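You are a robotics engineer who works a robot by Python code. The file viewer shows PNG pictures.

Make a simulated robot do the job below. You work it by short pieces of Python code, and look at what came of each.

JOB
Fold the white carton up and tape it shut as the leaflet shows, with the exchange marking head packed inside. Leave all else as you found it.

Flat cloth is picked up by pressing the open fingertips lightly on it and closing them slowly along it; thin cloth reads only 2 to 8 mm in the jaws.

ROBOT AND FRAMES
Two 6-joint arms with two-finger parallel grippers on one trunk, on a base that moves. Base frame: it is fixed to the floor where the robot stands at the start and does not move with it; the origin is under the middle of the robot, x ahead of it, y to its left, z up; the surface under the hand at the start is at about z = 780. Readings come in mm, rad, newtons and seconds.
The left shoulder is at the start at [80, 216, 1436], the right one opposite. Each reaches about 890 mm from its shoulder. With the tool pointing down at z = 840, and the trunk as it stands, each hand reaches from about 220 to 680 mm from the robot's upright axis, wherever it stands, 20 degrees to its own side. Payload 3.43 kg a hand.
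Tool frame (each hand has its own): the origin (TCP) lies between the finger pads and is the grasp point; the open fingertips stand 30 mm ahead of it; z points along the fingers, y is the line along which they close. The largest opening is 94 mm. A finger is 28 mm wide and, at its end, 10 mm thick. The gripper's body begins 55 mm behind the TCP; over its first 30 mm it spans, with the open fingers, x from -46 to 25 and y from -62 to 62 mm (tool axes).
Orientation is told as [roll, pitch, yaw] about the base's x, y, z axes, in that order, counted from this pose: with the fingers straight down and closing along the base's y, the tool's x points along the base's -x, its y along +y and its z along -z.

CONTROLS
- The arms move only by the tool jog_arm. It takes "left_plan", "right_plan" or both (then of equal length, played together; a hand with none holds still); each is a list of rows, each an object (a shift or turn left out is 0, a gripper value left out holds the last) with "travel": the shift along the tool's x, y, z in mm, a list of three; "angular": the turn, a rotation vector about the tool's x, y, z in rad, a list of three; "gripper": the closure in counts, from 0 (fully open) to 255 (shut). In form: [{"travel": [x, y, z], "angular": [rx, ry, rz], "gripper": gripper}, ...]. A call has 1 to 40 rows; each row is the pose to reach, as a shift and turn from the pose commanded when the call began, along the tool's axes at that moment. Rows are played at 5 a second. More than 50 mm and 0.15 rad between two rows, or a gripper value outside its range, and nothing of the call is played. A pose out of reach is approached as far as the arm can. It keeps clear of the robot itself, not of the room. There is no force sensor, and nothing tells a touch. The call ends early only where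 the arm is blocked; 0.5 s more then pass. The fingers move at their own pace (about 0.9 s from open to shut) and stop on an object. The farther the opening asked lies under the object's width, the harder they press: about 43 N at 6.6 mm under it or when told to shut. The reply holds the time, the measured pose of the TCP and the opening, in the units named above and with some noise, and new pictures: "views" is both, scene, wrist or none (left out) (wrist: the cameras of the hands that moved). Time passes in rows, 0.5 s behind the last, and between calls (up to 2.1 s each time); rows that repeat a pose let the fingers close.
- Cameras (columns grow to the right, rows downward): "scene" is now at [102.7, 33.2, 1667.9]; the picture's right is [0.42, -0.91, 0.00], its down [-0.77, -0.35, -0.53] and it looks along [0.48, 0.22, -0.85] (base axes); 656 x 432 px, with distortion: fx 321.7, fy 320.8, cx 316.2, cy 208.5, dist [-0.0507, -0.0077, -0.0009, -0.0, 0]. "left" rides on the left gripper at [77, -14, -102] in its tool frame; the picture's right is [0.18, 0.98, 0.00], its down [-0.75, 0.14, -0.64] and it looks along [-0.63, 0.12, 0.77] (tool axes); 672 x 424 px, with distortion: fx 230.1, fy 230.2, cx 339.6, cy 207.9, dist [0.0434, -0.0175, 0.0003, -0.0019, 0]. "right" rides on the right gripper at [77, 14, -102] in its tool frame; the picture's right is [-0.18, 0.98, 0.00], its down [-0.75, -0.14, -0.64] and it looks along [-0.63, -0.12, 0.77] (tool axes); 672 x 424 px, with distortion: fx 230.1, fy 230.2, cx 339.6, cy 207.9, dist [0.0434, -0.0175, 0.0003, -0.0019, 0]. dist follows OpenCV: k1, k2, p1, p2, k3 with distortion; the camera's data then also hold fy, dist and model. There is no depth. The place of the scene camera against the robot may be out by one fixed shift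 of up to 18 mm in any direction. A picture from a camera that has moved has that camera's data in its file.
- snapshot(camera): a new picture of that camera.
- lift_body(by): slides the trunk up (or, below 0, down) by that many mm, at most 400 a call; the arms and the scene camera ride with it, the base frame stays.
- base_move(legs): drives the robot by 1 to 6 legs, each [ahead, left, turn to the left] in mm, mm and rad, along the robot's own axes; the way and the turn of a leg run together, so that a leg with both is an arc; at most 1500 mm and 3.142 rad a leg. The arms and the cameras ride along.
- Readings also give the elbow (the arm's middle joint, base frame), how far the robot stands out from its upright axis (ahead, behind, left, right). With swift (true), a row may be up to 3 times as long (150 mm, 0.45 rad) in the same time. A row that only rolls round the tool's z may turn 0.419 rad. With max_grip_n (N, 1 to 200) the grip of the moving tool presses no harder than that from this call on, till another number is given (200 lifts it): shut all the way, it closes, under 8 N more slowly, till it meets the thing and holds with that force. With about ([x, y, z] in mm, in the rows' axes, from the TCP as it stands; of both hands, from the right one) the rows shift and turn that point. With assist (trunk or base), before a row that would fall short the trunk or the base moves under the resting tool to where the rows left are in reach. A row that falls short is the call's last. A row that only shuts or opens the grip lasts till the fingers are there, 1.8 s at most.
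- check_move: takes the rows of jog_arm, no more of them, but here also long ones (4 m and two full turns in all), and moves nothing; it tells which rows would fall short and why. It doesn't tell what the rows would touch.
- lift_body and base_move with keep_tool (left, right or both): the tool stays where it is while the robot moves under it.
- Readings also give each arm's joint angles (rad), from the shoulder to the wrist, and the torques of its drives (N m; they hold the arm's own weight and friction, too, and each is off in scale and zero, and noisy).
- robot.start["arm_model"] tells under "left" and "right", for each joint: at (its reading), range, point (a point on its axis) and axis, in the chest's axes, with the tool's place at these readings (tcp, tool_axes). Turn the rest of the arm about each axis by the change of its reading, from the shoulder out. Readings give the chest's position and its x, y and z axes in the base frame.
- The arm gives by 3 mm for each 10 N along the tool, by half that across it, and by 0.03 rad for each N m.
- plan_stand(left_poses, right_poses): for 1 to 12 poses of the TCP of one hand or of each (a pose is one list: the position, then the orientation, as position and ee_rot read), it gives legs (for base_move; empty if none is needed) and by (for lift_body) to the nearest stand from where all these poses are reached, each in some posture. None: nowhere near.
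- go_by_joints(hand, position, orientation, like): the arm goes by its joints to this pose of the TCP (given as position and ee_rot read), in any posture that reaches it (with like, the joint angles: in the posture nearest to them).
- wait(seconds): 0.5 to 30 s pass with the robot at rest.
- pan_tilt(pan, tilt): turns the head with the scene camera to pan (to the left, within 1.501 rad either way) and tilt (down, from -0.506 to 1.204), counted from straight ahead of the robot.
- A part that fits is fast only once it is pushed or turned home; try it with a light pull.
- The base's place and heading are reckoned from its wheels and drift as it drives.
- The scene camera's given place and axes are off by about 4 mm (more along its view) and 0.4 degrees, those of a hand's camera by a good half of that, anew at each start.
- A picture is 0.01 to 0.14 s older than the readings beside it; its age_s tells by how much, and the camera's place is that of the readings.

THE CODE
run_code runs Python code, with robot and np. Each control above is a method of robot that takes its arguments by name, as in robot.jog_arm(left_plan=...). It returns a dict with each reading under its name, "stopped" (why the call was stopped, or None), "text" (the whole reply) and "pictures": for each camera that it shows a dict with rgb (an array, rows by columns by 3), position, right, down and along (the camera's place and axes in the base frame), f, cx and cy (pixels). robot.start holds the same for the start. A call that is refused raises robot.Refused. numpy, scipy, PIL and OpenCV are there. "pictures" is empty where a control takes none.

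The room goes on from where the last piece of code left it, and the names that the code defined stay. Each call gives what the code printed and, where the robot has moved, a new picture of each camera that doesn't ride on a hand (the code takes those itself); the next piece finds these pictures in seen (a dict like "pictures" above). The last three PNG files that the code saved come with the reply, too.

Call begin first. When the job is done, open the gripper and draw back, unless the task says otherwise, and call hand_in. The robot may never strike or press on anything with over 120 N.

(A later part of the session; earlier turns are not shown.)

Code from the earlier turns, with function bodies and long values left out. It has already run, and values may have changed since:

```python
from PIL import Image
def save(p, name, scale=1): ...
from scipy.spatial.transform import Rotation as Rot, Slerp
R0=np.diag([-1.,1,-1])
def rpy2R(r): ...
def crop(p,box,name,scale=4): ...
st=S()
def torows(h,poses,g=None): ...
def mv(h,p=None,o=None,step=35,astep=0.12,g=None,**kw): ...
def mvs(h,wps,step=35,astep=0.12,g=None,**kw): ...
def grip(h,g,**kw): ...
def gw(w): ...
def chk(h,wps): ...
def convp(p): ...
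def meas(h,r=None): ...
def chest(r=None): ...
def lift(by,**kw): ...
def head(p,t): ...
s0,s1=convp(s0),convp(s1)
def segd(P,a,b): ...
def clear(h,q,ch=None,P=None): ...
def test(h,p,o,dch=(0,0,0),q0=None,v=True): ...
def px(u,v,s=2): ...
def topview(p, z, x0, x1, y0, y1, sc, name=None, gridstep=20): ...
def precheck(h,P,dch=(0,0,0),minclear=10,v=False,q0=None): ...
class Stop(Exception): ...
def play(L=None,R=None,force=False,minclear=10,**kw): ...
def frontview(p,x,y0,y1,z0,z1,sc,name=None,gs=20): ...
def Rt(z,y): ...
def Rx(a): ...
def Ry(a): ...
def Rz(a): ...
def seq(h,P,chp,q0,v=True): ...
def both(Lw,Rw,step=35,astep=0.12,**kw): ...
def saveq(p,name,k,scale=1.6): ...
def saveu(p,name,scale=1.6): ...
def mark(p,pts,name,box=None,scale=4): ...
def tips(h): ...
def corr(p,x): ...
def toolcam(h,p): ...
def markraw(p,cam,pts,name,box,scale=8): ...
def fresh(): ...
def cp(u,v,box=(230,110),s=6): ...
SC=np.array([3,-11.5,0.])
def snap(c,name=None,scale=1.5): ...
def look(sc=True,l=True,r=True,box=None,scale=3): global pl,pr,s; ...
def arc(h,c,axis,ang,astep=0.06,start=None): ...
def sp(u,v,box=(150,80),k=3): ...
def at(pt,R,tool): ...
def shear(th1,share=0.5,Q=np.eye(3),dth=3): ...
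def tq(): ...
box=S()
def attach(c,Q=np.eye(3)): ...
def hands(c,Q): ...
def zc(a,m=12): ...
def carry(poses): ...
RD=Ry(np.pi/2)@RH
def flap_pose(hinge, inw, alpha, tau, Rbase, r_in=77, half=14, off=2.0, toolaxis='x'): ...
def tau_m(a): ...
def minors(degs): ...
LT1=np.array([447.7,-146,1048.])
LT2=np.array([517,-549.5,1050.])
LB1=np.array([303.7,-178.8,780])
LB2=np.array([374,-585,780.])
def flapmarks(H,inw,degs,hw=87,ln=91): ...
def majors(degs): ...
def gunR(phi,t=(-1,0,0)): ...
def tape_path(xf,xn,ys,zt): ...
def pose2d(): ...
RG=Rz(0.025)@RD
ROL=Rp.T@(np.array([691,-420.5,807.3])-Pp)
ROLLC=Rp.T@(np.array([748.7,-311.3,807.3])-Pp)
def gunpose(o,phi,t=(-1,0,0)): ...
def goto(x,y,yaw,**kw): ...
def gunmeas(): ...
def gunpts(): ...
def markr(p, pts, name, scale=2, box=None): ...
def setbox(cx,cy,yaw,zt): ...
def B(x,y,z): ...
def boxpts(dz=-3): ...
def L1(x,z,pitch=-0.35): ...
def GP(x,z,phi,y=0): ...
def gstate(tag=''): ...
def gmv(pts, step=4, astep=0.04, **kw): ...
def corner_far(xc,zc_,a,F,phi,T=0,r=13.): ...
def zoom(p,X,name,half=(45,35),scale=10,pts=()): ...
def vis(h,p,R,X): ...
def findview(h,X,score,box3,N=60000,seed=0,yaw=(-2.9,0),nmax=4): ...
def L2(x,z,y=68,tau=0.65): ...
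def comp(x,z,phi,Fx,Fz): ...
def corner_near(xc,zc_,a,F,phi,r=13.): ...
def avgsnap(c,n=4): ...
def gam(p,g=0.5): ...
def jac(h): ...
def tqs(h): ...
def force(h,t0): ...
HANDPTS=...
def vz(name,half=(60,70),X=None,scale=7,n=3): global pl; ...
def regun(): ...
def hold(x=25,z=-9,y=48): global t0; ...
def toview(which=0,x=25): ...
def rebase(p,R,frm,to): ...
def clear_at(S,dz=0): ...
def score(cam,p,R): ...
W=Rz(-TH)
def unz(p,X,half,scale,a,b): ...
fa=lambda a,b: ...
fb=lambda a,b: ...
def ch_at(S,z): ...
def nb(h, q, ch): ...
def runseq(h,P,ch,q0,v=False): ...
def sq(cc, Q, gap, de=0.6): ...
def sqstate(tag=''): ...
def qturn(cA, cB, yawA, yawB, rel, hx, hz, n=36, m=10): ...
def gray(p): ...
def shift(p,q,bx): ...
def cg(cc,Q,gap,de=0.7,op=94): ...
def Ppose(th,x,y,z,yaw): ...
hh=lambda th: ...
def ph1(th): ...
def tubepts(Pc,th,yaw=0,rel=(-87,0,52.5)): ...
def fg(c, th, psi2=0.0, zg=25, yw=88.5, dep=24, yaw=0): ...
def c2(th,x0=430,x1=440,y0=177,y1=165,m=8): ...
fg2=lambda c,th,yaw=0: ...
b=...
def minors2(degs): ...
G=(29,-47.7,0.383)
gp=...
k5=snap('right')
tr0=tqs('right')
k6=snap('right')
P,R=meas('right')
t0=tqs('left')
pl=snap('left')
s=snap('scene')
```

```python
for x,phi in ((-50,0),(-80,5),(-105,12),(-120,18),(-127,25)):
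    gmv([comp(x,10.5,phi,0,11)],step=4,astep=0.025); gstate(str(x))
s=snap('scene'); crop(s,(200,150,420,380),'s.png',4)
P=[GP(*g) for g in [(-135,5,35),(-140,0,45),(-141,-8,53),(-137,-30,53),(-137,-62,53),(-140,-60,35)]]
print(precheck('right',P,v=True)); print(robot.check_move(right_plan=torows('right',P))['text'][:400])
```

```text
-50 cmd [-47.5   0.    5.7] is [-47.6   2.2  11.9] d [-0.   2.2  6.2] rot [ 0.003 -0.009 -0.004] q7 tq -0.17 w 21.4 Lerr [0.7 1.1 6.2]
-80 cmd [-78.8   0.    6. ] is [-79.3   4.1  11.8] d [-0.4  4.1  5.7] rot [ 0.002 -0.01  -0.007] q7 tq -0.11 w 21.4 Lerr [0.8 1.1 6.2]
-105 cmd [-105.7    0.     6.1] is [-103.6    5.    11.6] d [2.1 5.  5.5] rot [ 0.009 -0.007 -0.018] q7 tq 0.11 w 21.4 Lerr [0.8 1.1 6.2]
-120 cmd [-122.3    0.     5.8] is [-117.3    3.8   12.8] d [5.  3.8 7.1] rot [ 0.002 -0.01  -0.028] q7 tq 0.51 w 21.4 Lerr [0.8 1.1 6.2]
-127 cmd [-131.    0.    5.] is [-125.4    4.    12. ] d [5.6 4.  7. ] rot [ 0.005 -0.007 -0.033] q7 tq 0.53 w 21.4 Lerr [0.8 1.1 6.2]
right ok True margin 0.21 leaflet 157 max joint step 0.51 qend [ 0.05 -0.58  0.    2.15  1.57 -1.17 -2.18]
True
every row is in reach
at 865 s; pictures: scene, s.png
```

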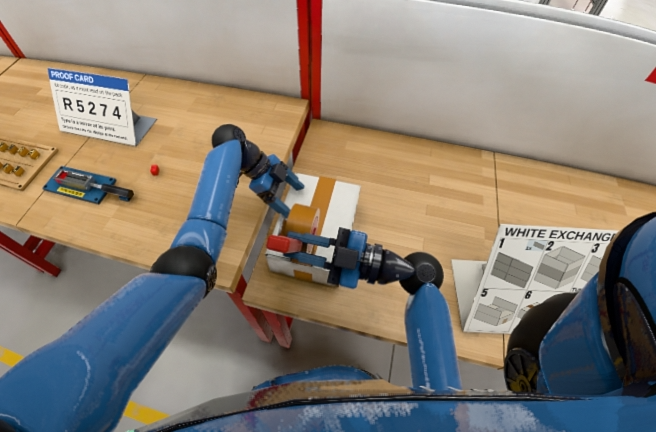

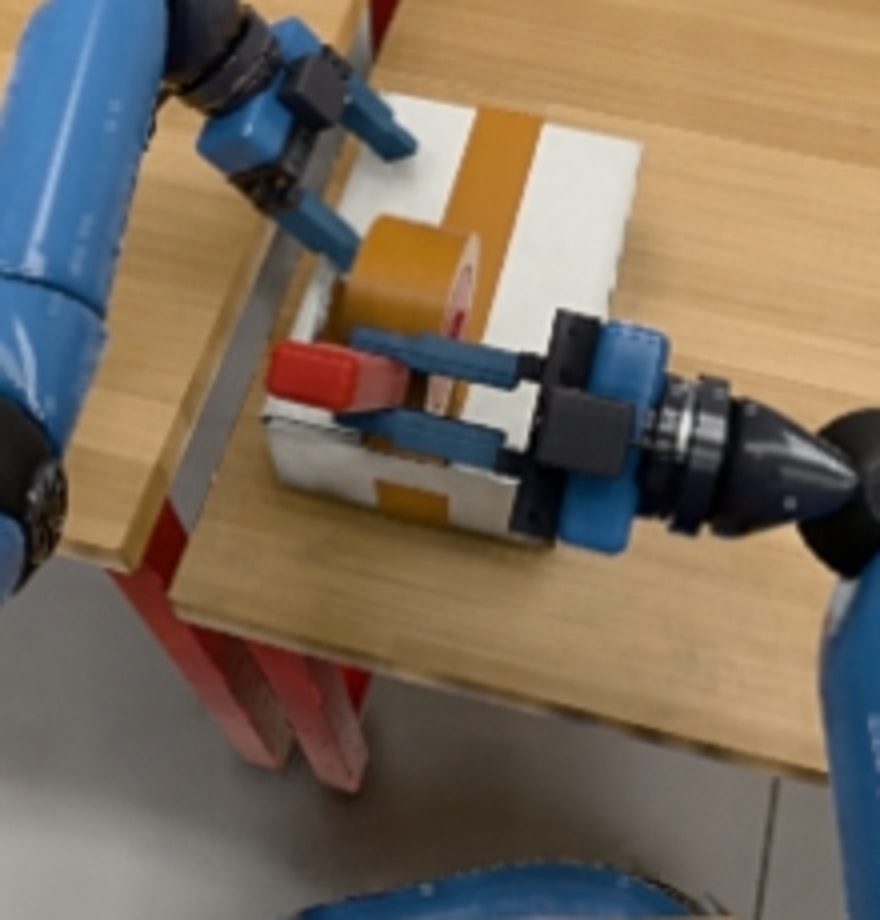

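```python
def gpos():
    P,R=meas('right'); o=box.Q.T@(P+R@ROL-box.c); return o[0],o[2]
for a,F,phi in ((100,7,32),(120,6,39),(140,6,45),(160,6,50),(175,6,53)):
    gmv([corner_near(-128.5,-2,a,F,phi)],step=2,astep=0.025); gstate(str(a))
    if abs(st.last['right_joint torques'][6]+0.2)>1.15: break
```

```text
100 cmd [-132.3    0.     7.2] is [-129.4    2.5   12.4] d [2.9 2.5 5.2] rot [ 0.009 -0.004 -0.031] q7 tq 0.59 w 21.4 Lerr [0.8 1.1 6.2]
120 cmd [-133.8    0.     7.2] is [-137.9    3.7    5.8] d [-4.1  3.7 -1.4] rot [-0.006 -0.008  0.006] q7 tq -0.25 w 21.4 Lerr [0.8 1.1 6.3]
140 cmd [-134.9    0.     6. ] is [-137.9    2.9    6.9] d [-3.   2.9  0.8] rot [ 0.001 -0.005 -0.   ] q7 tq -0.08 w 21.4 Lerr [0.9 1.2 6.3]
160 cmd [-135.3    0.     4.3] is [-138.5    3.     7.1] d [-3.2  3.   2.8] rot [ 0.005 -0.009 -0.008] q7 tq -0.02 w 21.4 Lerr [0.8 1.1 6.3]
175 cmd [-135.     0.     2.8] is [-138.1    4.     7.9] d [-3.1  4.   5.1] rot [ 0.003 -0.009 -0.015] q7 tq 0.05 w 21.4 Lerr [0.8 1.1 6.3]
at 871 s; pictures: scene
```

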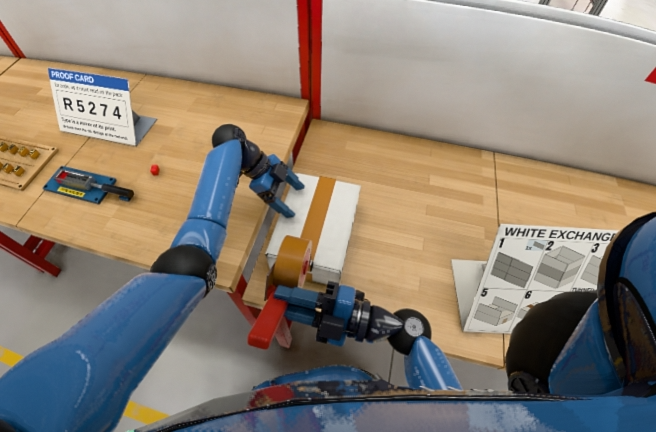

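```python
for p_ in ((-138,2,53),(-140.5,0.5,53),(-142.5,-2,53),(-143,-5,53),(-143,-8,53)):
    gmv([p_],step=2); gstate()
    if gpos()[1]<-2.5: break
tr0=tqs('right')
z_=min(st.g[1],-5)
for x in (-141,-139,-137.5):
    gmv([(x,z_,53)],step=2); gstate(str(x)); print('   F',np.round(force('right',tr0),1))
```

```text
cmd [-138.    0.    2.] is [-138.2    4.7    7. ] d [-0.2  4.7  5. ] rot [ 0.004 -0.009 -0.021] q7 tq 0.19 w 21.4 Lerr [0.9 1.  6.3]
 cmd [-140.5    0.     0.5] is [-138.5    3.5    6.6] d [2.  3.5 6.1] rot [ 0.005 -0.007 -0.023] q7 tq 0.34 w 21.4 Lerr [0.9 1.  6.3]
 cmd [-142.5    0.    -2. ] is [-147.5    1.9   -6. ] d [-5.   1.9 -4. ] rot [-0.001 -0.001  0.015] q7 tq -0.56 w 21.4 Lerr [1.  1.1 6.2]
-141 cmd [-141.    0.   -5.] is [-146.8    2.8   -8.6] d [-5.8  2.8 -3.6] rot [-0.001 -0.001  0.018] q7 tq -0.56 w 21.4 Lerr [1.  1.1 6.3]
   F [ 1.5  4.5 -1. ]
-139 cmd [-139.    0.   -5.] is [-145.9    2.9  -11.1] d [-6.9  2.9 -6.1] rot [-0.    -0.     0.024] q7 tq -0.89 w 21.4 Lerr [1.3 1.1 6.3]
   F [ 3.   3.3 -1.4]
-137.5 cmd [-137.5    0.    -5. ] is [-145.2    1.6   -9.4] d [-7.7  1.6 -4.4] rot [-0.001 -0.004  0.031] q7 tq -0.87 w 21.4 Lerr [0.5 1.7 5.2]
   F [ 5.3 -0.8 -0.3]
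at 875 s; pictures: scene
```

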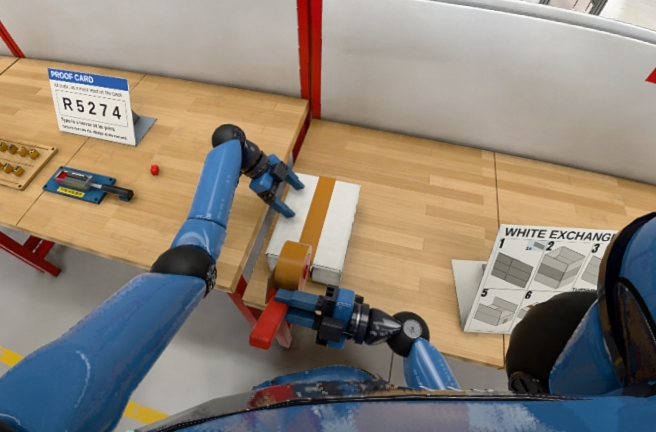

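```python
gmv([(-139.5,-0.5,53)],step=2); gstate('top')
for z in (-15,-30,-45,-61):
    gmv([(-139,z,53)],step=3); gstate(str(z)); print('   F',np.round(force('right',tr0),1))
s=snap('scene'); crop(s,(200,150,420,380),'s.png',4)
```

```text
top cmd [-139.5    0.    -0.5] is [-144.1    1.6   -4.8] d [-4.6  1.6 -4.3] rot [-0.001 -0.     0.02 ] q7 tq -0.79 w 21.4 Lerr [0.6 1.7 5.2]
-15 cmd [-139.    0.  -15.] is [-144.     2.6  -19.1] d [-5.   2.6 -4.1] rot [-0.    -0.002  0.022] q7 tq -0.76 w 21.4 Lerr [0.6 1.7 5.2]
   F [ 3.1  4.5 -2. ]
-30 cmd [-139.    0.  -30.] is [-145.1    2.7  -35.3] d [-6.1  2.7 -5.3] rot [ 0.    -0.003  0.025] q7 tq -0.68 w 21.4 Lerr [0.6 1.7 5.2]
   F [ 1.2  0.7 -0.3]
-45 cmd [-139.    0.  -45.] is [-143.7    2.1  -50.2] d [-4.7  2.1 -5.2] rot [-0.    -0.002  0.023] q7 tq -0.67 w 21.4 Lerr [0.7 1.7 5.2]
   F [ 1.6  2.5 -0.7]
-61 cmd [-139.    0.  -61.] is [-144.1    0.8  -65.2] d [-5.1  0.8 -4.2] rot [-0.    -0.002  0.023] q7 tq -0.83 w 21.4 Lerr [0.7 1.7 5.2]
   F [ 3.   4.8 -1.7]
at 882 s; pictures: scene, s.png
```

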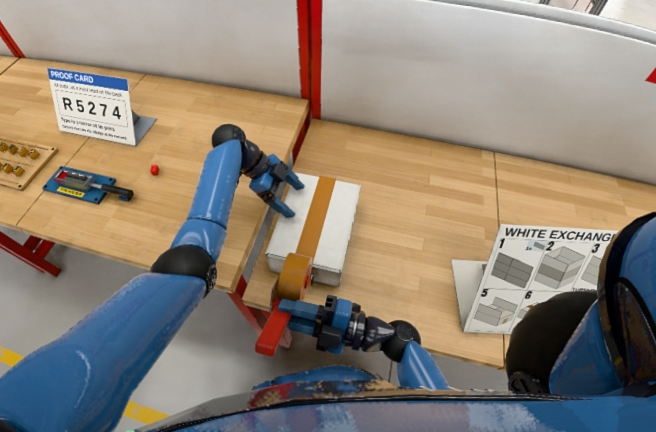

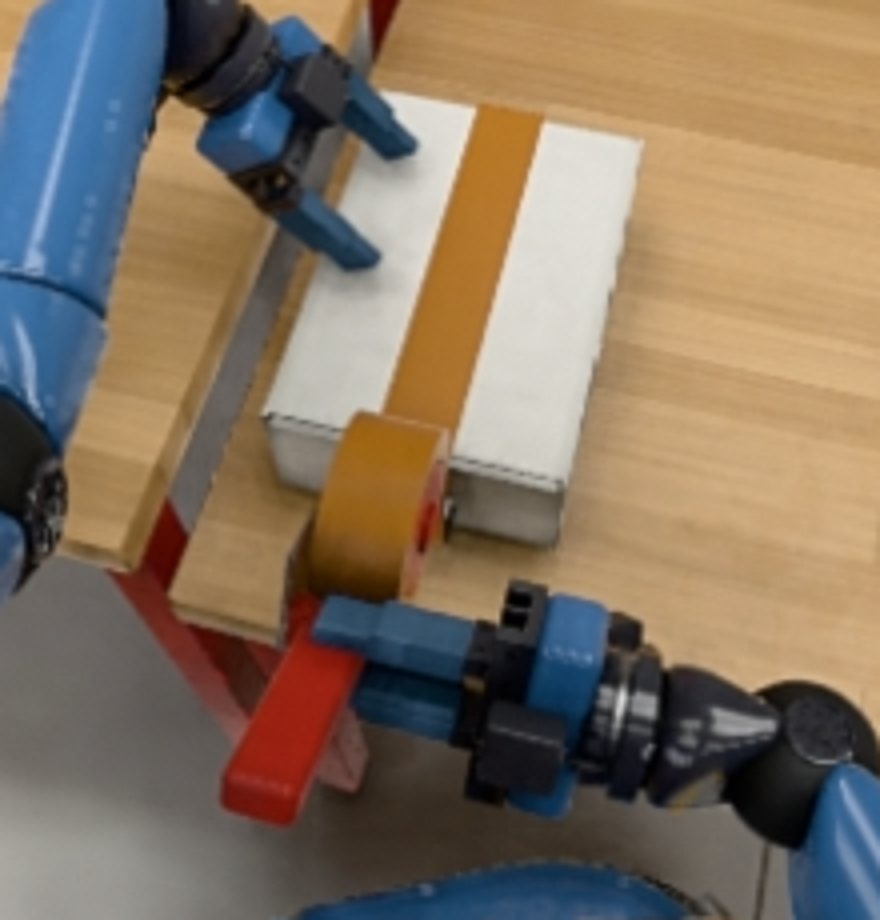

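```python
gmv([(-137.5,-58,53),(-137.5,-2,53)],step=4); gstate('up')
gmv([(-137.5,-58,53)],step=4); gstate('down')
gmv([(-139,-55,53)],step=2); tr0=tqs('right'); gstate()
for x,z,ph in ((-139,-55,48),(-139,-55,44),(-139,-55,41),(-139.5,-55,38),(-140.5,-55,35)):
    gmv([(x,z,ph)],step=2,astep=0.025); gstate(str(ph)); F=force('right',tr0); print('   F',np.round(F,1),'L',np.round(force('left',t0),1))
gmv([(-150,-56,38),(-160,-56,50)],step=3); gstate()
s=snap('scene'); crop(s,(200,150,420,380),'s.png',4)
```

```text
up cmd [-137.5    0.    -2. ] is [-144.5    1.    -8.5] d [-7.   1.  -6.5] rot [-0.002 -0.003  0.028] q7 tq -0.86 w 21.4 Lerr [0.7 1.7 5.2]
down cmd [-137.5    0.   -58. ] is [-144.5    4.   -62.8] d [-7.   4.  -4.8] rot [-0.001 -0.004  0.025] q7 tq -0.82 w 21.4 Lerr [0.8 1.8 5.2]
 cmd [-139.    0.  -55.] is [-143.1    2.7  -60.4] d [-4.1  2.7 -5.4] rot [-0.001 -0.001  0.022] q7 tq -0.69 w 21.4 Lerr [0.8 1.8 5.2]
48 cmd [-139.    0.  -55.] is [-143.     2.3  -58.6] d [-4.   2.3 -3.6] rot [-0.007 -0.003  0.019] q7 tq -0.67 w 21.4 Lerr [0.8 1.8 5.2]
   F [ 2.7 -8.5 -0.9] L [  2.3   0.2 -12.5]
44 cmd [-139.    0.  -55.] is [-144.2    2.1  -59. ] d [-5.2  2.1 -4. ] rot [-0.003 -0.001  0.017] q7 tq -0.77 w 21.4 Lerr [0.8 1.8 5.2]
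   F [ 0.  -0.7 -0.3] L [  1.6   0.7 -13. ]
41 cmd [-139.    0.  -55.] is [-144.5    1.3  -57.8] d [-5.5  1.3 -2.8] rot [-0.005  0.002  0.022] q7 tq -0.72 w 21.4 Lerr [0.8 1.8 5.2]
   F [ 1.3 -2.5  0.1] L [  1.9   0.2 -12.8]
38 cmd [-139.5    0.   -55. ] is [-145.3    2.3  -58.2] d [-5.8  2.3 -3.2] rot [-0.005  0.001  0.018] q7 tq -0.54 w 21.4 Lerr [0.8 1.8 5.2]
   F [ 6.8  3.6 -1.8] L [  1.    0.2 -12. ]
35 cmd [-140.5    0.   -55. ] is [-148.2    1.9  -57.2] d [-7.7  1.9 -2.2] rot [-0.002 -0.001  0.023] q7 tq -0.72 w 21.4 Lerr [1.  1.7 5.2]
   F [ 7.5  3.1 -3. ] L [  0.1   0.1 -11.6]
 cmd [-160.    0.  -56.] is [-159.8    1.4  -58.6] d [ 0.2  1.4 -2.6] rot [-0.001  0.002  0.001] q7 tq -0.2 w 21.4 Lerr [1.1 1.8 5.2]
at 896 s; pictures: scene, s.png
```

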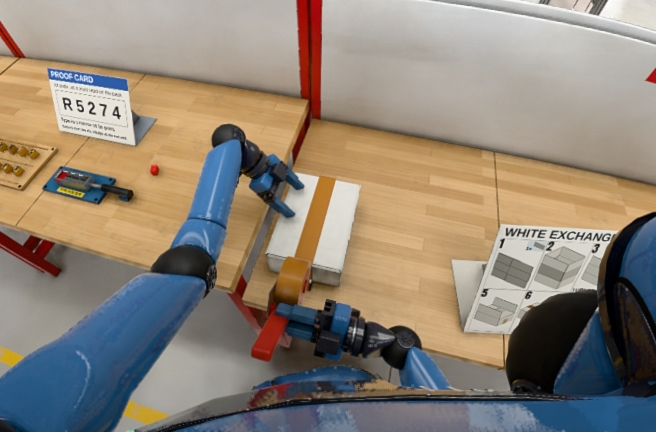

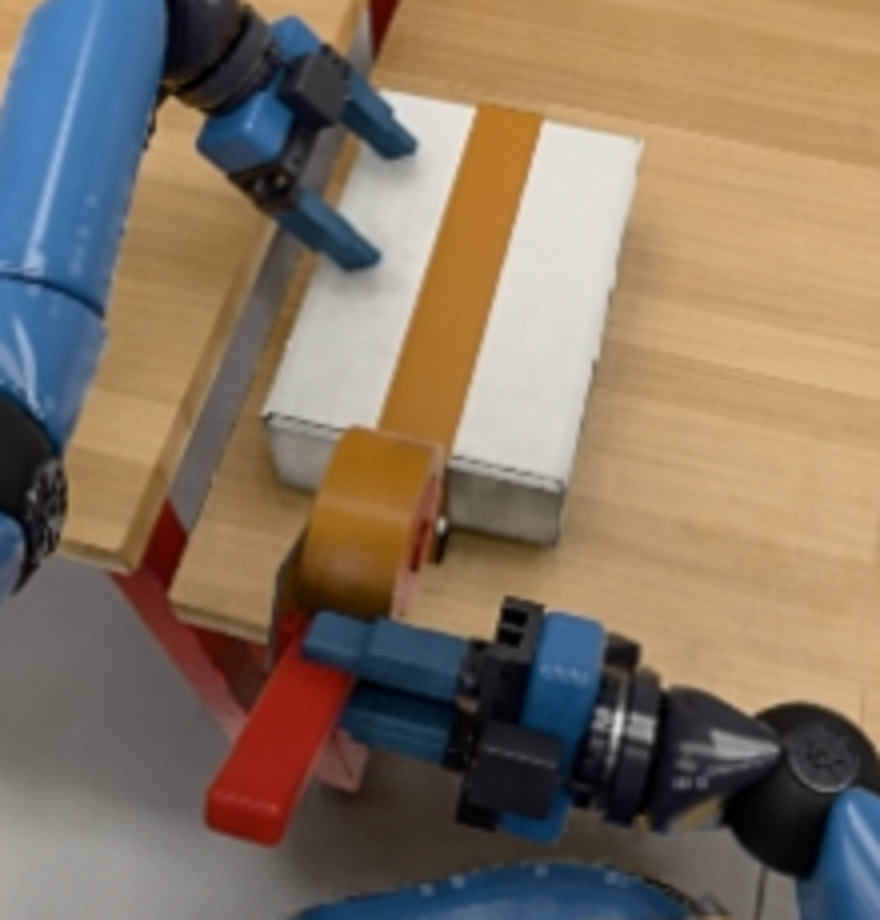

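```python
mvs('left',[L2(25,10,y=70),L2(10,60,y=100)],step=12); grip('left',255)
T=B(-133,10,-50); T2=B(-133,10,-5)
def score(cam,p,R):
    cb=box.Q.T@(cam-box.c)
    if not(-240<cb[0]<-175): return None
    X=p+HANDPTS@R.T; Xb=(X-box.c)@box.Q
    if np.any((Xb[:,1]<112)&(Xb[:,0]>-150)&(Xb[:,2]<20)) or np.any(Xb[:,1]<60) or np.any((X[:,2]<885)): return None
    d=T-cam; r=np.linalg.norm(d); al=R@np.array([-0.63,0.12,0.77]); c=al@d/r
    if c<0.7: return None
    return -r/c**1.5-0.5*abs(cb[2]+40)
V4=findview('left',[T,T2],score,[(280,450),(280,420),(880,1000)],N=80000,yaw=(-1.6,0.3))
```

```text
-348.7 [339. 331. 943.] [-0.39 -0.92 -0.83] [-0.04  0.13  0.    1.75  1.02 -1.86 -1.11] cam [286. 447. 939.]
-350.7 [342. 343. 938.] [-0.21 -0.92 -0.95] [-0.02  0.1   0.    1.78  0.97 -1.81 -1.19] cam [286. 458. 938.]
-352.4 [342. 338. 942.] [-0.47 -0.91 -0.81] [-0.03  0.17  0.    1.67  1.05 -1.92 -1.12] cam [294. 457. 937.]
-357.9 [342. 343. 938.] [ 0.43 -0.98 -1.26] [-0.03 -0.12  0.    1.97  0.94 -1.39 -1.39] cam [265. 444. 926.]
at 900 s; pictures: scene
```

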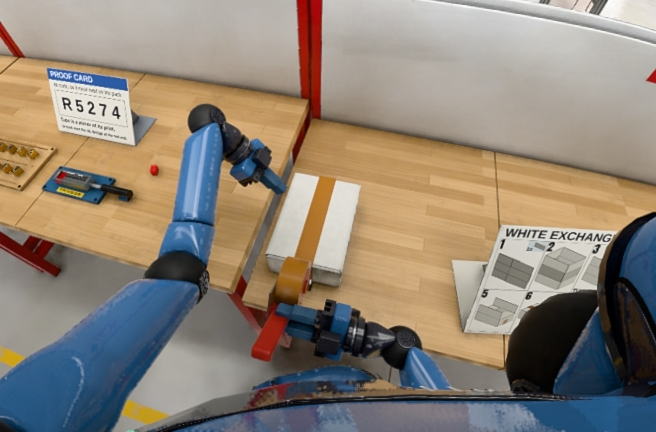

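```python
p,R=V4[3]
mvs('left',[(p+[50,10,50],R),(p+[0,0,5],R)],step=25,astep=0.1)
pl=avgsnap('left',3); saveu(gam(pl,0.7),'l.png',2); zoom(gam(pl,0.55),B(-140,0,-50),'z1.png',half=(60,60),scale=8)
```

```text
at 903 s; pictures: scene, l.png, z1.png
```

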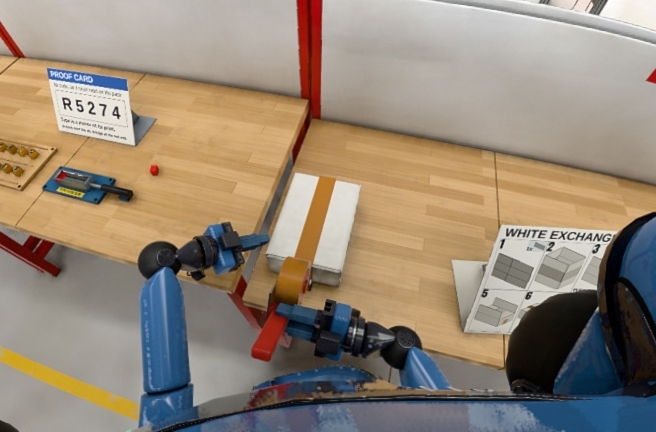

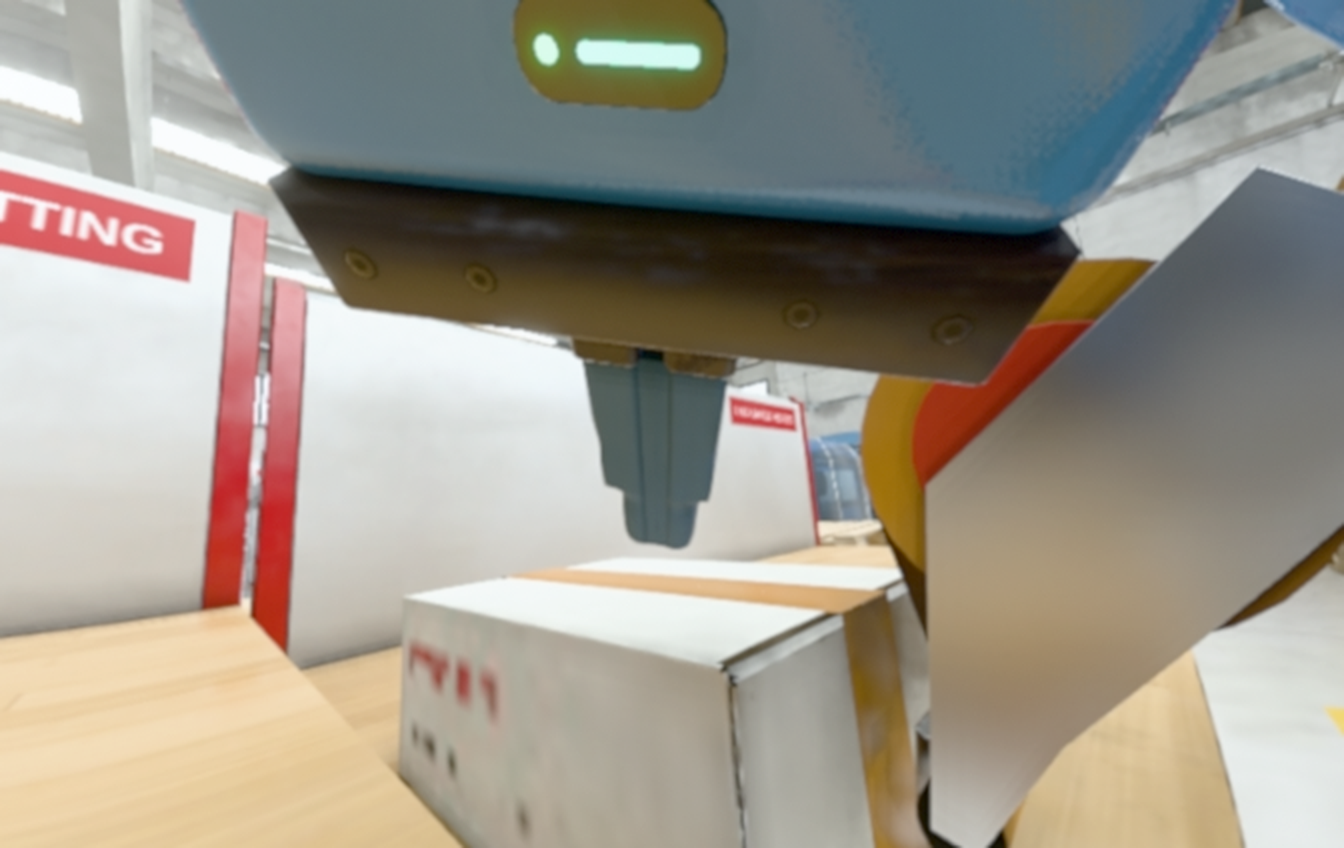

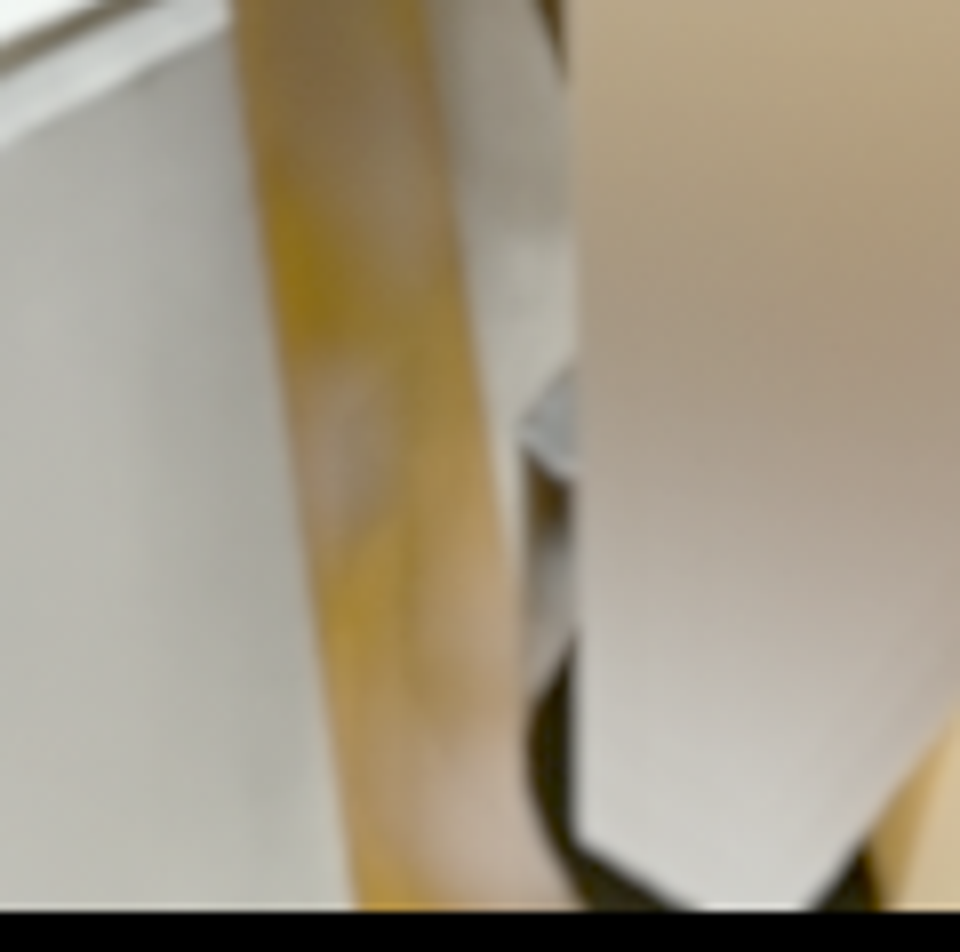

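```python
p,R=st.cmd['left']
mvs('left',[(p+np.array([10,40,60]),R),((350,450,1030),rpy2R((0,-0.6,0.3)))],step=30)
gmv([(-165,-40,48),(-165,30,20),(-120,60,5),(40,70,0)],step=20,astep=0.08)
s=avgsnap('scene',2); crop(s,(220,110,420,330),'s.png',4.5)
lift(1498-chest()[0][2])
clear_at(G); clear_at((G[0],G[1],pose2d()[2]))
goto(*G)
T=B(131,0,-30); T2=B(131,0,-65)
def score(cam,p,R):
    cb=box.Q.T@(cam-box.c)
    if cb[0]<160: return None
    X=p+HANDPTS@R.T; Xb=(X-box.c)@box.Q
    if np.any((abs(Xb[:,1])<125)&(Xb[:,0]<165)&(Xb[:,2]<30)) or np.any(X[:,2]<895) or np.any(X[:,1]<120) or np.any(X[:,0]>880): return None
    d=T-cam; r=np.linalg.norm(d)
    return (cb[0]-131)/r**2*1000
V5=findview('left',[T,T2],score,[(600,780),(160,380),(900,1080)],N=150000,yaw=(-3.14,0))
```

```text
l [ 350.5  450.7 1173.2] [-0.001 -0.6    0.304] w 0.0 q [-0.2   0.09  0.    2.28 -0.03 -1.78  0.04] err [0. 0. 0.] [0. 0. 0.]
r [ 545.1  213.5 1285.5] [-0.364 -1.567  1.933] w 21.4 q [ 0.31  0.28  0.    1.81  1.5  -1.45 -1.05] err [0. 0. 0.] [0. 0. 0.]
t 913.9 stopped None chest [ -45.  109. 1498.] hd 0.446
left {'up': 434, 'fore': 420, 'hand': 379, 'cam': 390, 'fing': 377} [ 448.  270. 1176.]
right {'up': 110, 'fore': 101, 'hand': 220, 'cam': 192, 'fing': 260} [ 628.   19. 1284.]
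left {'up': 447, 'fore': 437, 'hand': 403, 'cam': 411, 'fing': 403} [ 428.  295. 1176.]
right {'up': 101, 'fore': 96, 'hand': 227, 'cam': 202, 'fing': 274} [ 623.   57. 1284.]
l [ 450.6  263.8 1174.4] [-0.001 -0.601  0.232] w 0.0 q [-0.2   0.09  0.    2.28 -0.03 -1.78  0.04] err [0. 0. 0.] [0. 0. 0.]
r [ 628.7   13.7 1284.8] [-0.464 -1.567  1.964] w 21.4 q [ 0.31  0.28  0.    1.81  1.5  -1.45 -1.05] err [0. 0. 0.] [0. 0. 0.]
t 916.6 stopped None chest [  32.  -49. 1498.] hd 0.38
(np.float64(30.220482941233815), np.float64(-49.701734484810444), 0.38)
1.4 [631. 171. 975.] [ 0.45 -0.03 -2.58] [-0.25  0.68  0.    0.76  0.44 -1.29 -2.79] cam [ 675.  251. 1065.]
1.4 [ 690.  186. 1016.] [ 0.8   0.   -2.37] [-0.18  0.71  0.    0.71  0.76 -1.05 -2.84] cam [ 694.  292. 1087.]
1.3 [ 639.  190. 1002.] [ 0.11  0.03 -2.74] [-0.33  0.8   0.    0.67  0.1  -1.41 -2.81] cam [ 703.  229. 1105.]
1.3 [ 706.  191. 1018.] [ 0.57  0.18 -2.38] [-0.26  0.74  0.    0.74  0.42 -1.02 -2.69] cam [ 711.  273. 1117.]
at 917 s; pictures: scene, s.png
```

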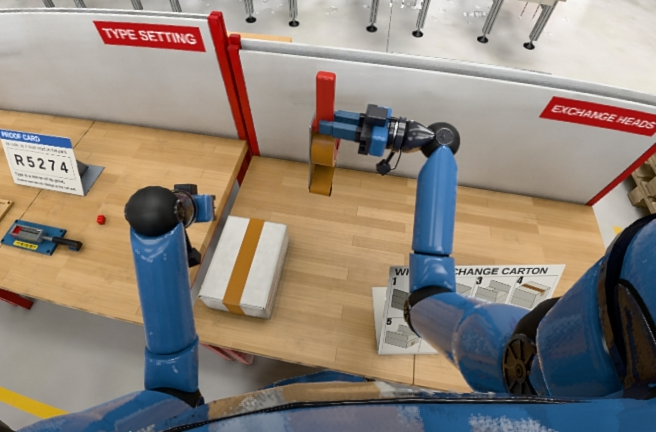

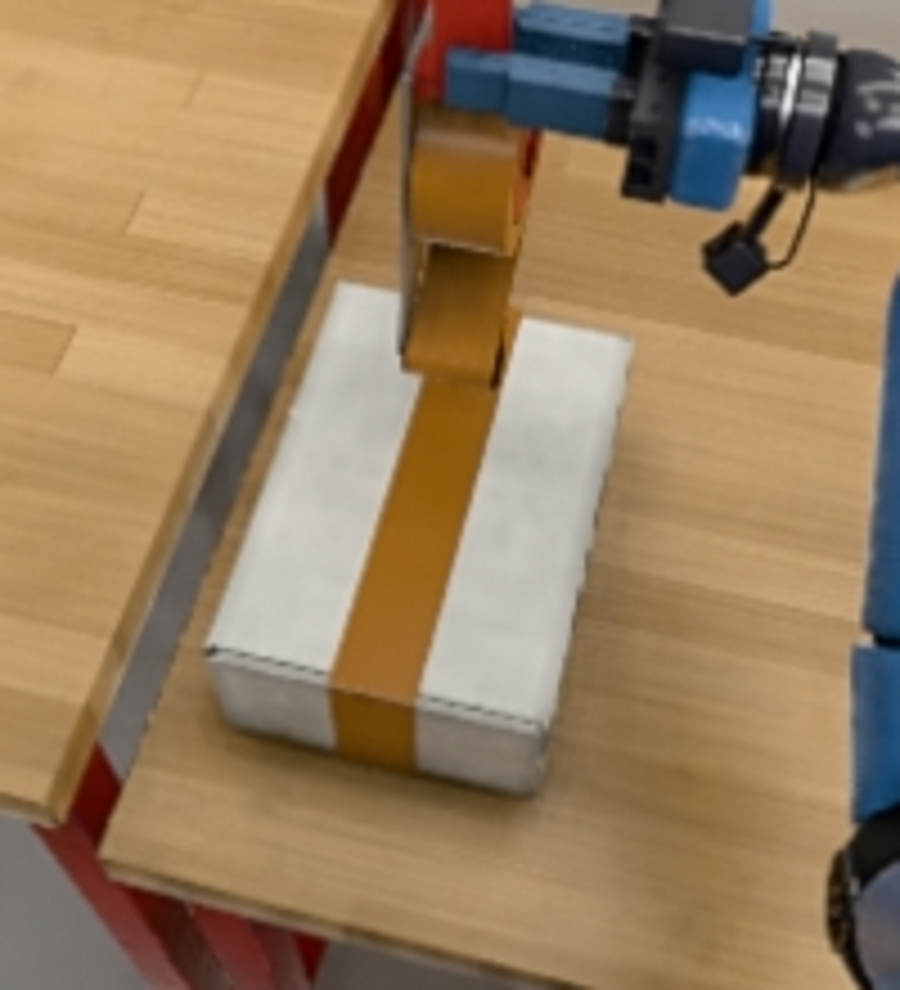

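```python
p,R=V5[1]
mvs('left',[((560,270,1110),Rz(-1.1)@Ry(-0.3)@R0),(p+np.array([-20,30,30]),R),(p,R)],step=30,astep=0.12)
pl=avgsnap('left',3); saveu(gam(pl,0.8),'l.png',2)
zoom(gam(pl,0.7),T,'z1.png',half=(70,60),scale=7)
```

```text
at 922 s; pictures: scene, l.png, z1.png
```

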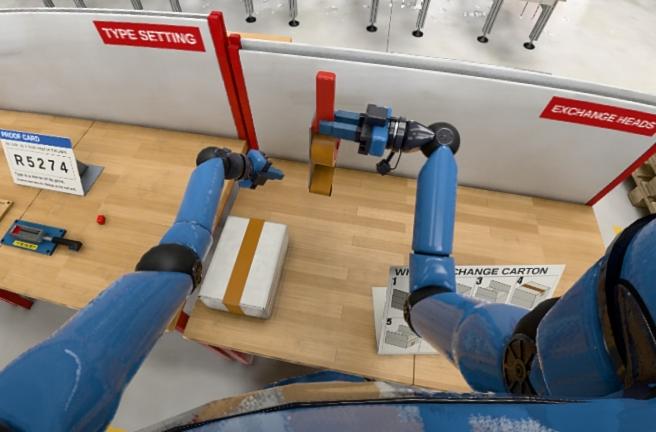

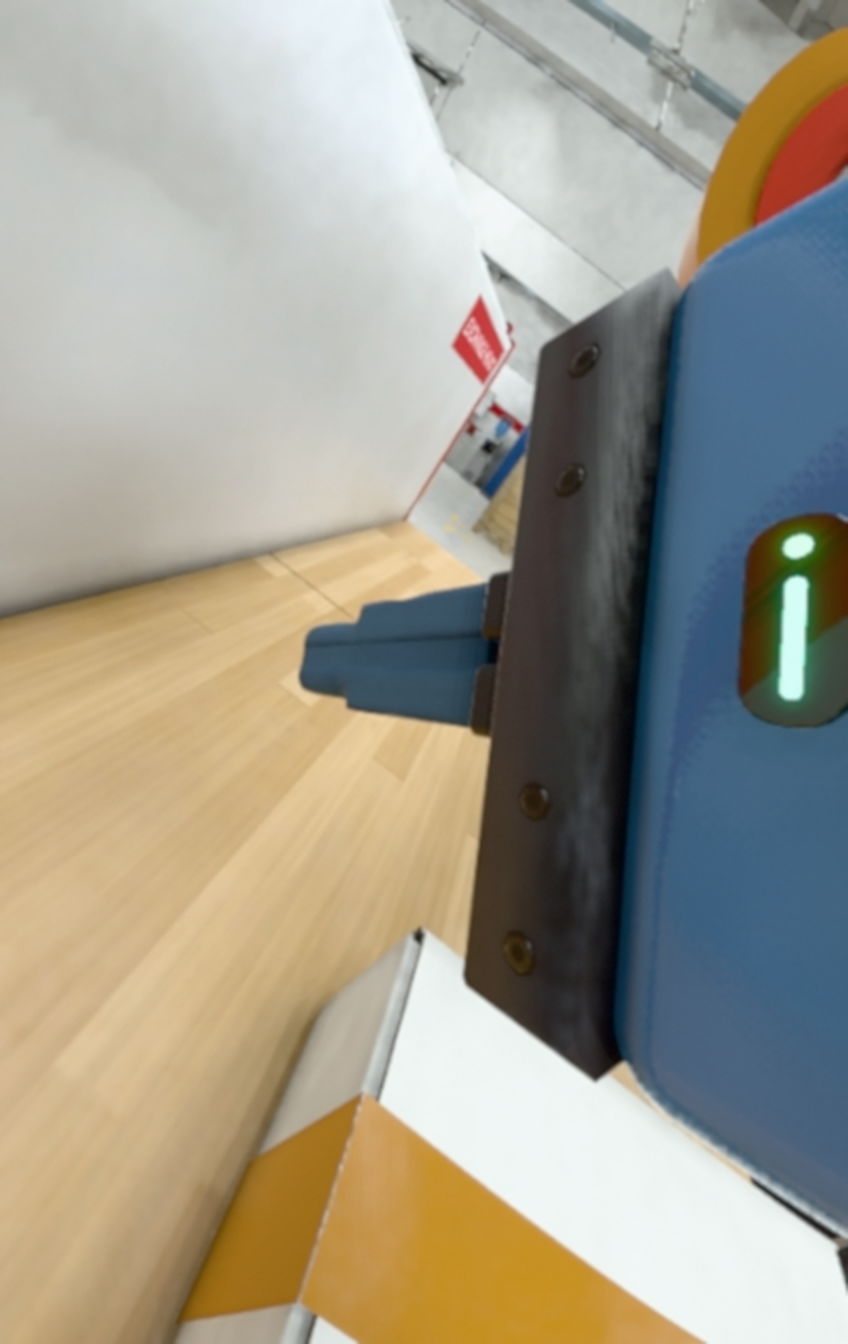

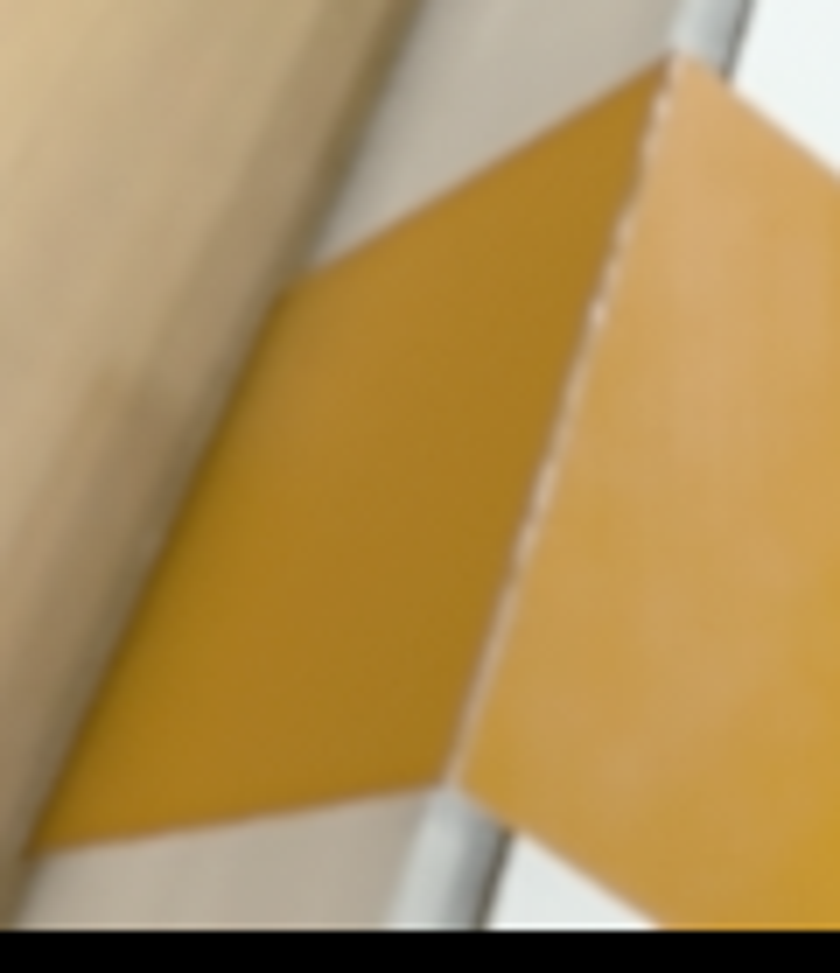

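```python
mvs('left',[(p+np.array([-20,30,30]),R),((560,290,1110),Rz(-1.1)@Ry(-0.3)@R0),((450,330,1150),rpy2R((0,-0.6,0.2)))],step=35)
wps_=[((690,50,1180),Rx(1.2)@RD),((720,-60,1080),Rx(.5)@Ry(-.1)@RD),((716,-227,1002),RG)]
mvs('right',wps_,step=25,astep=0.08)
lift(1455-chest()[0][2])
mvs('right',[((716,-235,900),RG),((716,-235,842),RG)],step=15)
tr0=tqs('right')
for z in (835,832,830,828.5,827):
    mv('right',(716,-235,z),RG,step=3); P,R=meas('right'); F=force('right',tr0); print(z,np.round(P,1),np.round(Rot.from_matrix(RG.T@R).as_rotvec(),3),np.round(F,1))
    if F[2]<-3.2 or P[2]-z>3.2: break
```

```text
l [ 449.7  330.4 1107.9] [ 0.    -0.598  0.204] w 0.0 q [ 0.01  0.09  0.    2.19  0.1  -1.69 -0.14] err [0. 0. 0.] [0. 0. 0.]
r [ 713.3 -228.1  958.1] [ 0.004 -0.008  1.593] w 21.4 q [ 0.39  0.51  0.    1.19  0.   -1.71 -1.61] err [0. 0. 0.] [0. 0. 0.]
t 935.1 stopped None chest [  31.  -50. 1456.] hd 0.38
835 [ 715.5 -237.6  835.6] [0.007 0.007 0.001] [-0.3 -1.3  1.9]
832 [ 717.8 -236.5  832.1] [0.007 0.007 0.001] [-0.3  0.   2.7]
830 [ 716.8 -237.5  830.3] [ 0.005  0.007 -0.   ] [ 0.4 -0.7  0.1]
828.5 [ 716.9 -236.2  830.7] [0.006 0.01  0.001] [-0.4  0.6 -1.7]
827 [ 716.8 -236.1  830.7] [0.006 0.011 0.001] [-0.7  0.7 -6.6]
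at 940 s; pictures: scene
```

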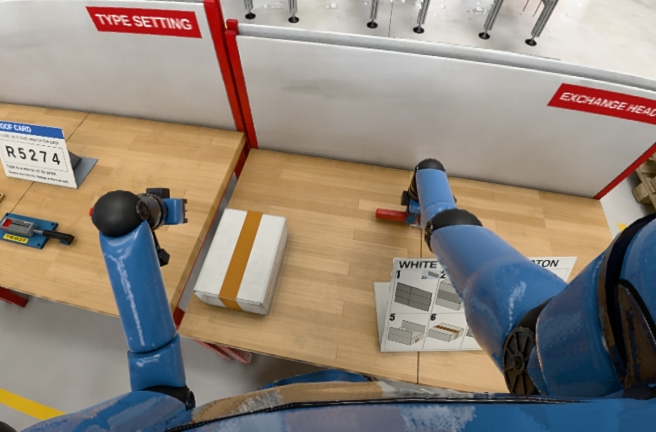

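```python
grip('right',gw(48))
mvs('right',[((716,-234,880),RG),((716,-225,960),RG)],step=15)
pr=snap('right'); markr(pr,gp,'r.png',1.5)
lift(1498-chest()[0][2])
mvs('right',[((720,-150,1120),Ry(-.4)@RD),((660,20,1160),Ry(-.5)@RD)],step=30,g=0)
grip('left',0)
clear_at((-190,100,0.383)); clear_at((-190,100,0))
goto(-190,100,0.1); head(-0.2,0.9)
both([((230,470,1130),rpy2R((0,-0.6,0.4)))],[((270,-230,1200),rpy2R((0,-0.7,-0.2)))],step=30)
s=avgsnap('scene',3); save(s,'s.png',2)
```

```text
l [ 450.3  331.  1148.2] [-0.002 -0.596  0.203] w 0.0 q [ 0.01  0.09  0.    2.19  0.1  -1.7  -0.14] err [0. 0. 0.] [0. 0. 0.]
r [ 717.3 -225.1 1001.9] [-0.005  0.007  1.597] w 47.5 q [ 0.39  0.52  0.    1.2  -0.01 -1.71 -1.6 ] err [0. 0. 0.] [0. 0. 0.]
t 944.3 stopped None chest [  31.  -49. 1496.] hd 0.38
left {'up': 694, 'fore': 681, 'hand': 621, 'cam': 658, 'fing': 612} [ 228.  482. 1149.]
right {'up': 333, 'fore': 331, 'hand': 292, 'cam': 282, 'fing': 273} [ 439.  171. 1160.]
left {'up': 604, 'fore': 526, 'hand': 427, 'cam': 491, 'fing': 402} [ 340.  298. 1149.]
right {'up': 343, 'fore': 273, 'hand': 125, 'cam': 192, 'fing': 57} [ 420.  -69. 1160.]
l [ 315.6  357.2 1147.9] [-0.003 -0.595 -0.07 ] w 93.9 q [ 0.01  0.1   0.    2.19  0.1  -1.7  -0.14] err [0. 0. 0.] [0. 0. 0.]
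r [ 434.4    0.8 1160.3] [-0.498  0.005  1.295] w 93.9 q [-0.19  0.39  0.    1.83 -0.27 -1.79 -1.12] err [0. 0. 0.] [0. 0. 0.]
t 952.0 stopped None chest [-191.  105. 1496.] hd 0.101
(np.float64(-189.47957720634392), np.float64(106.38392651949424), 0.10099999999999998)
at 957 s; pictures: scene, r.png, s.png
```

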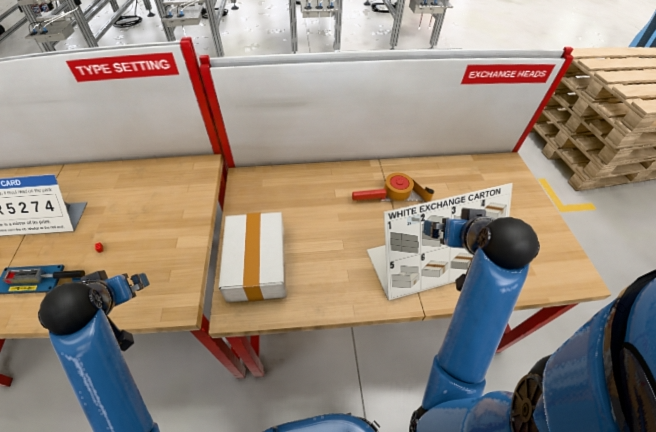

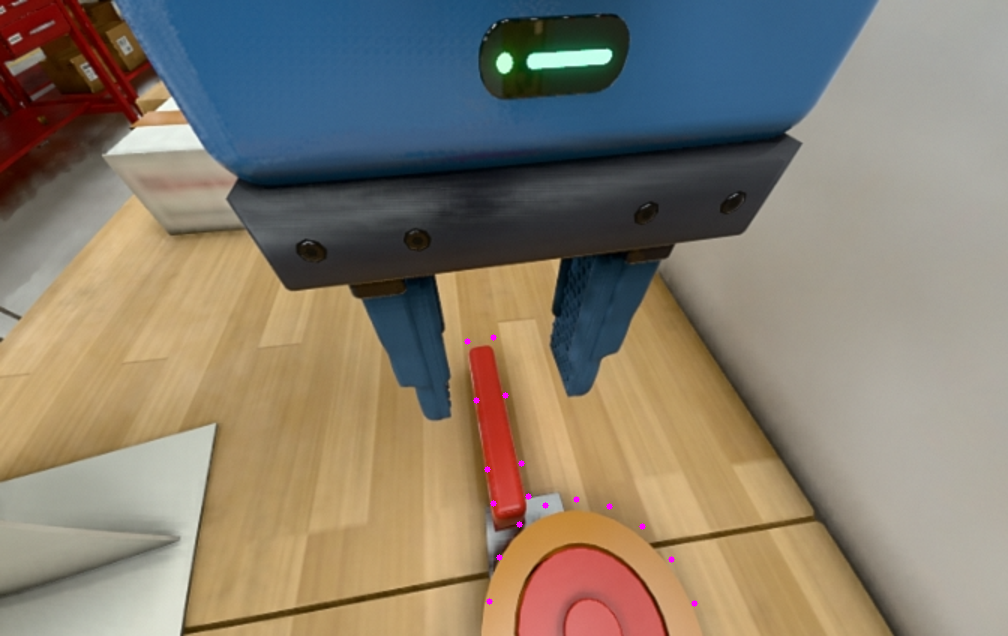

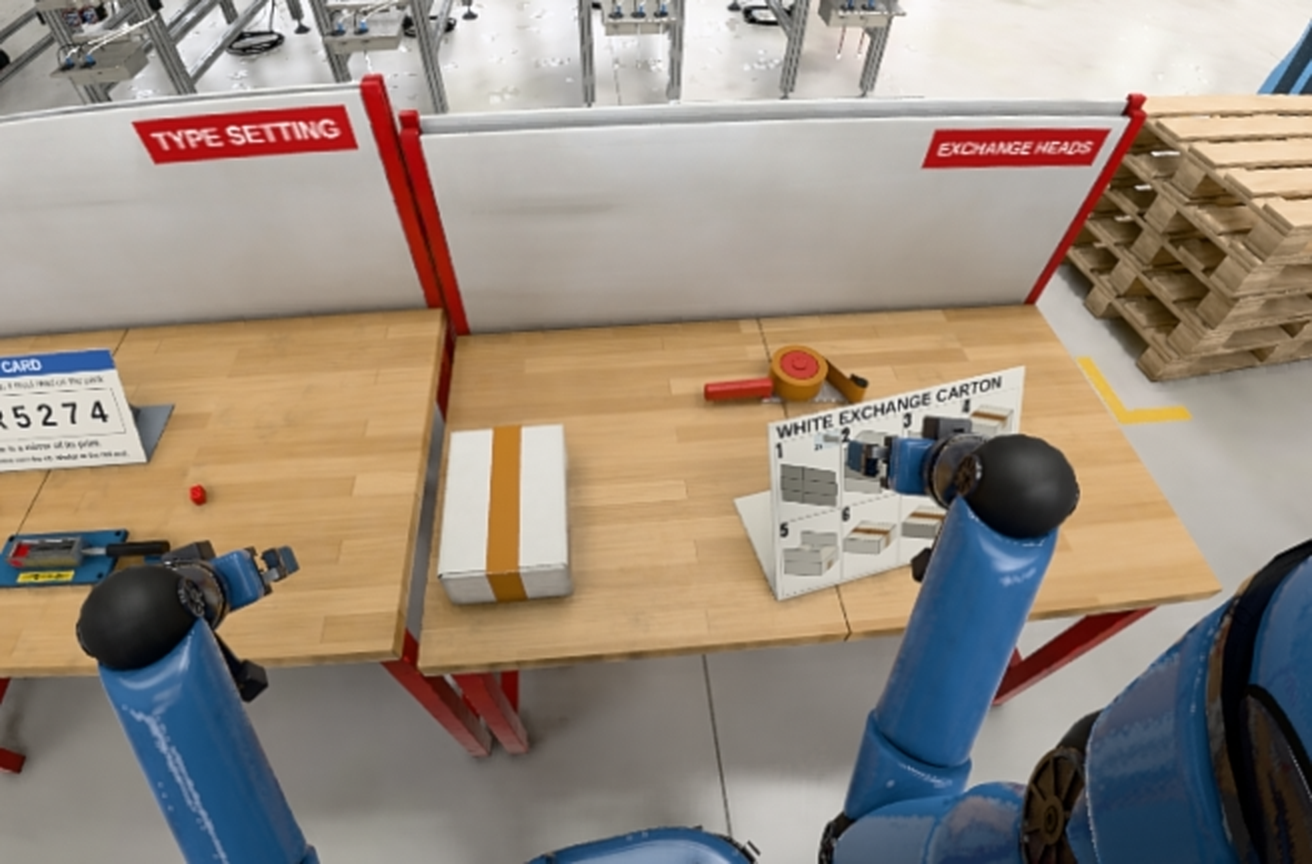

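```python
sA=avgsnap('scene',2)
mv('right',(200,-40,1130),rpy2R((0,-0.7,0.3)),step=30)
st.last=robot.wait(seconds=8)
s=avgsnap('scene',4); print('box shift',shift(sA,s,(215,205,292,305)))
crop(s,(370,170,530,310),'l.png',7)
s0=convp(robot.start['pictures']['scene']); s0['position']=s0['position']+W@SC
a=topview(s0,800,230,940,-650,380,0.9,None,0); b=topview(s,800,230,940,-650,380,0.9,None,0)
Image.fromarray(np.vstack([a,b])).save('t.png')
print(st.last['left_width'],st.last['right_width'])
mark(s,[LT1,LT2,LB1,LB2]+gp,'s.png',(200,150,540,320),3.5)
```

```text
PRE: unreachable right 2 [ 244. -159. 1174.] [ 0.   -0.7  -0.01] [ 0.37 -0.22  0.    2.57  0.16 -1.66 -0.18] 2.1 0.001
Traceback (most recent call last):
  File "code192", line 2, in <module>
    mv('right',(200,-40,1130),rpy2R((0,-0.7,0.3)),step=30)
    ~~^^^^^^^^^^^^^^^^^^^^^^^^^^^^^^^^^^^^^^^^^^^^^^^^^^^^
  File "code3", line 66, in mv
    return play(L=P,gl=g,**kw) if h=='left' else play(R=P,gr=g,**kw)
                                                 ~~~~^^^^^^^^^^^^^^^
  File "code20", line 18, in play
    if R and not precheck('right',R,minclear=minclear): raise Stop('right pre')
                                                        ^^^^^^^^^^^^^^^^^^^^^^^
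Stop: right pre
at 957 s; pictures: none, as the robot has not moved
```

```python
mv('right',(290,-20,1160),rpy2R((0,-0.7,0.3)),step=30)
st.last=robot.wait(seconds=8)
s=avgsnap('scene',4); print('box shift',shift(sA,s,(215,205,292,305)))
crop(s,(370,170,530,310),'l.png',7)
s0=convp(robot.start['pictures']['scene']); s0['position']=s0['position']+W@SC
a=topview(s0,800,230,940,-650,380,0.7,None,0); b=topview(s,800,230,940,-650,380,0.7,None,0)
Image.fromarray(np.vstack([a,b])).save('t.png')
print(st.last['left_width'],st.last['right_width'])
mark(s,[LT1,LT2,LB1,LB2]+gp,'s.png',(200,150,540,320),3.5)
```

```text
box shift [ 0.01 -0.07]
93.9 93.9
at 968 s; pictures: scene, l.png, t.png, s.png
```

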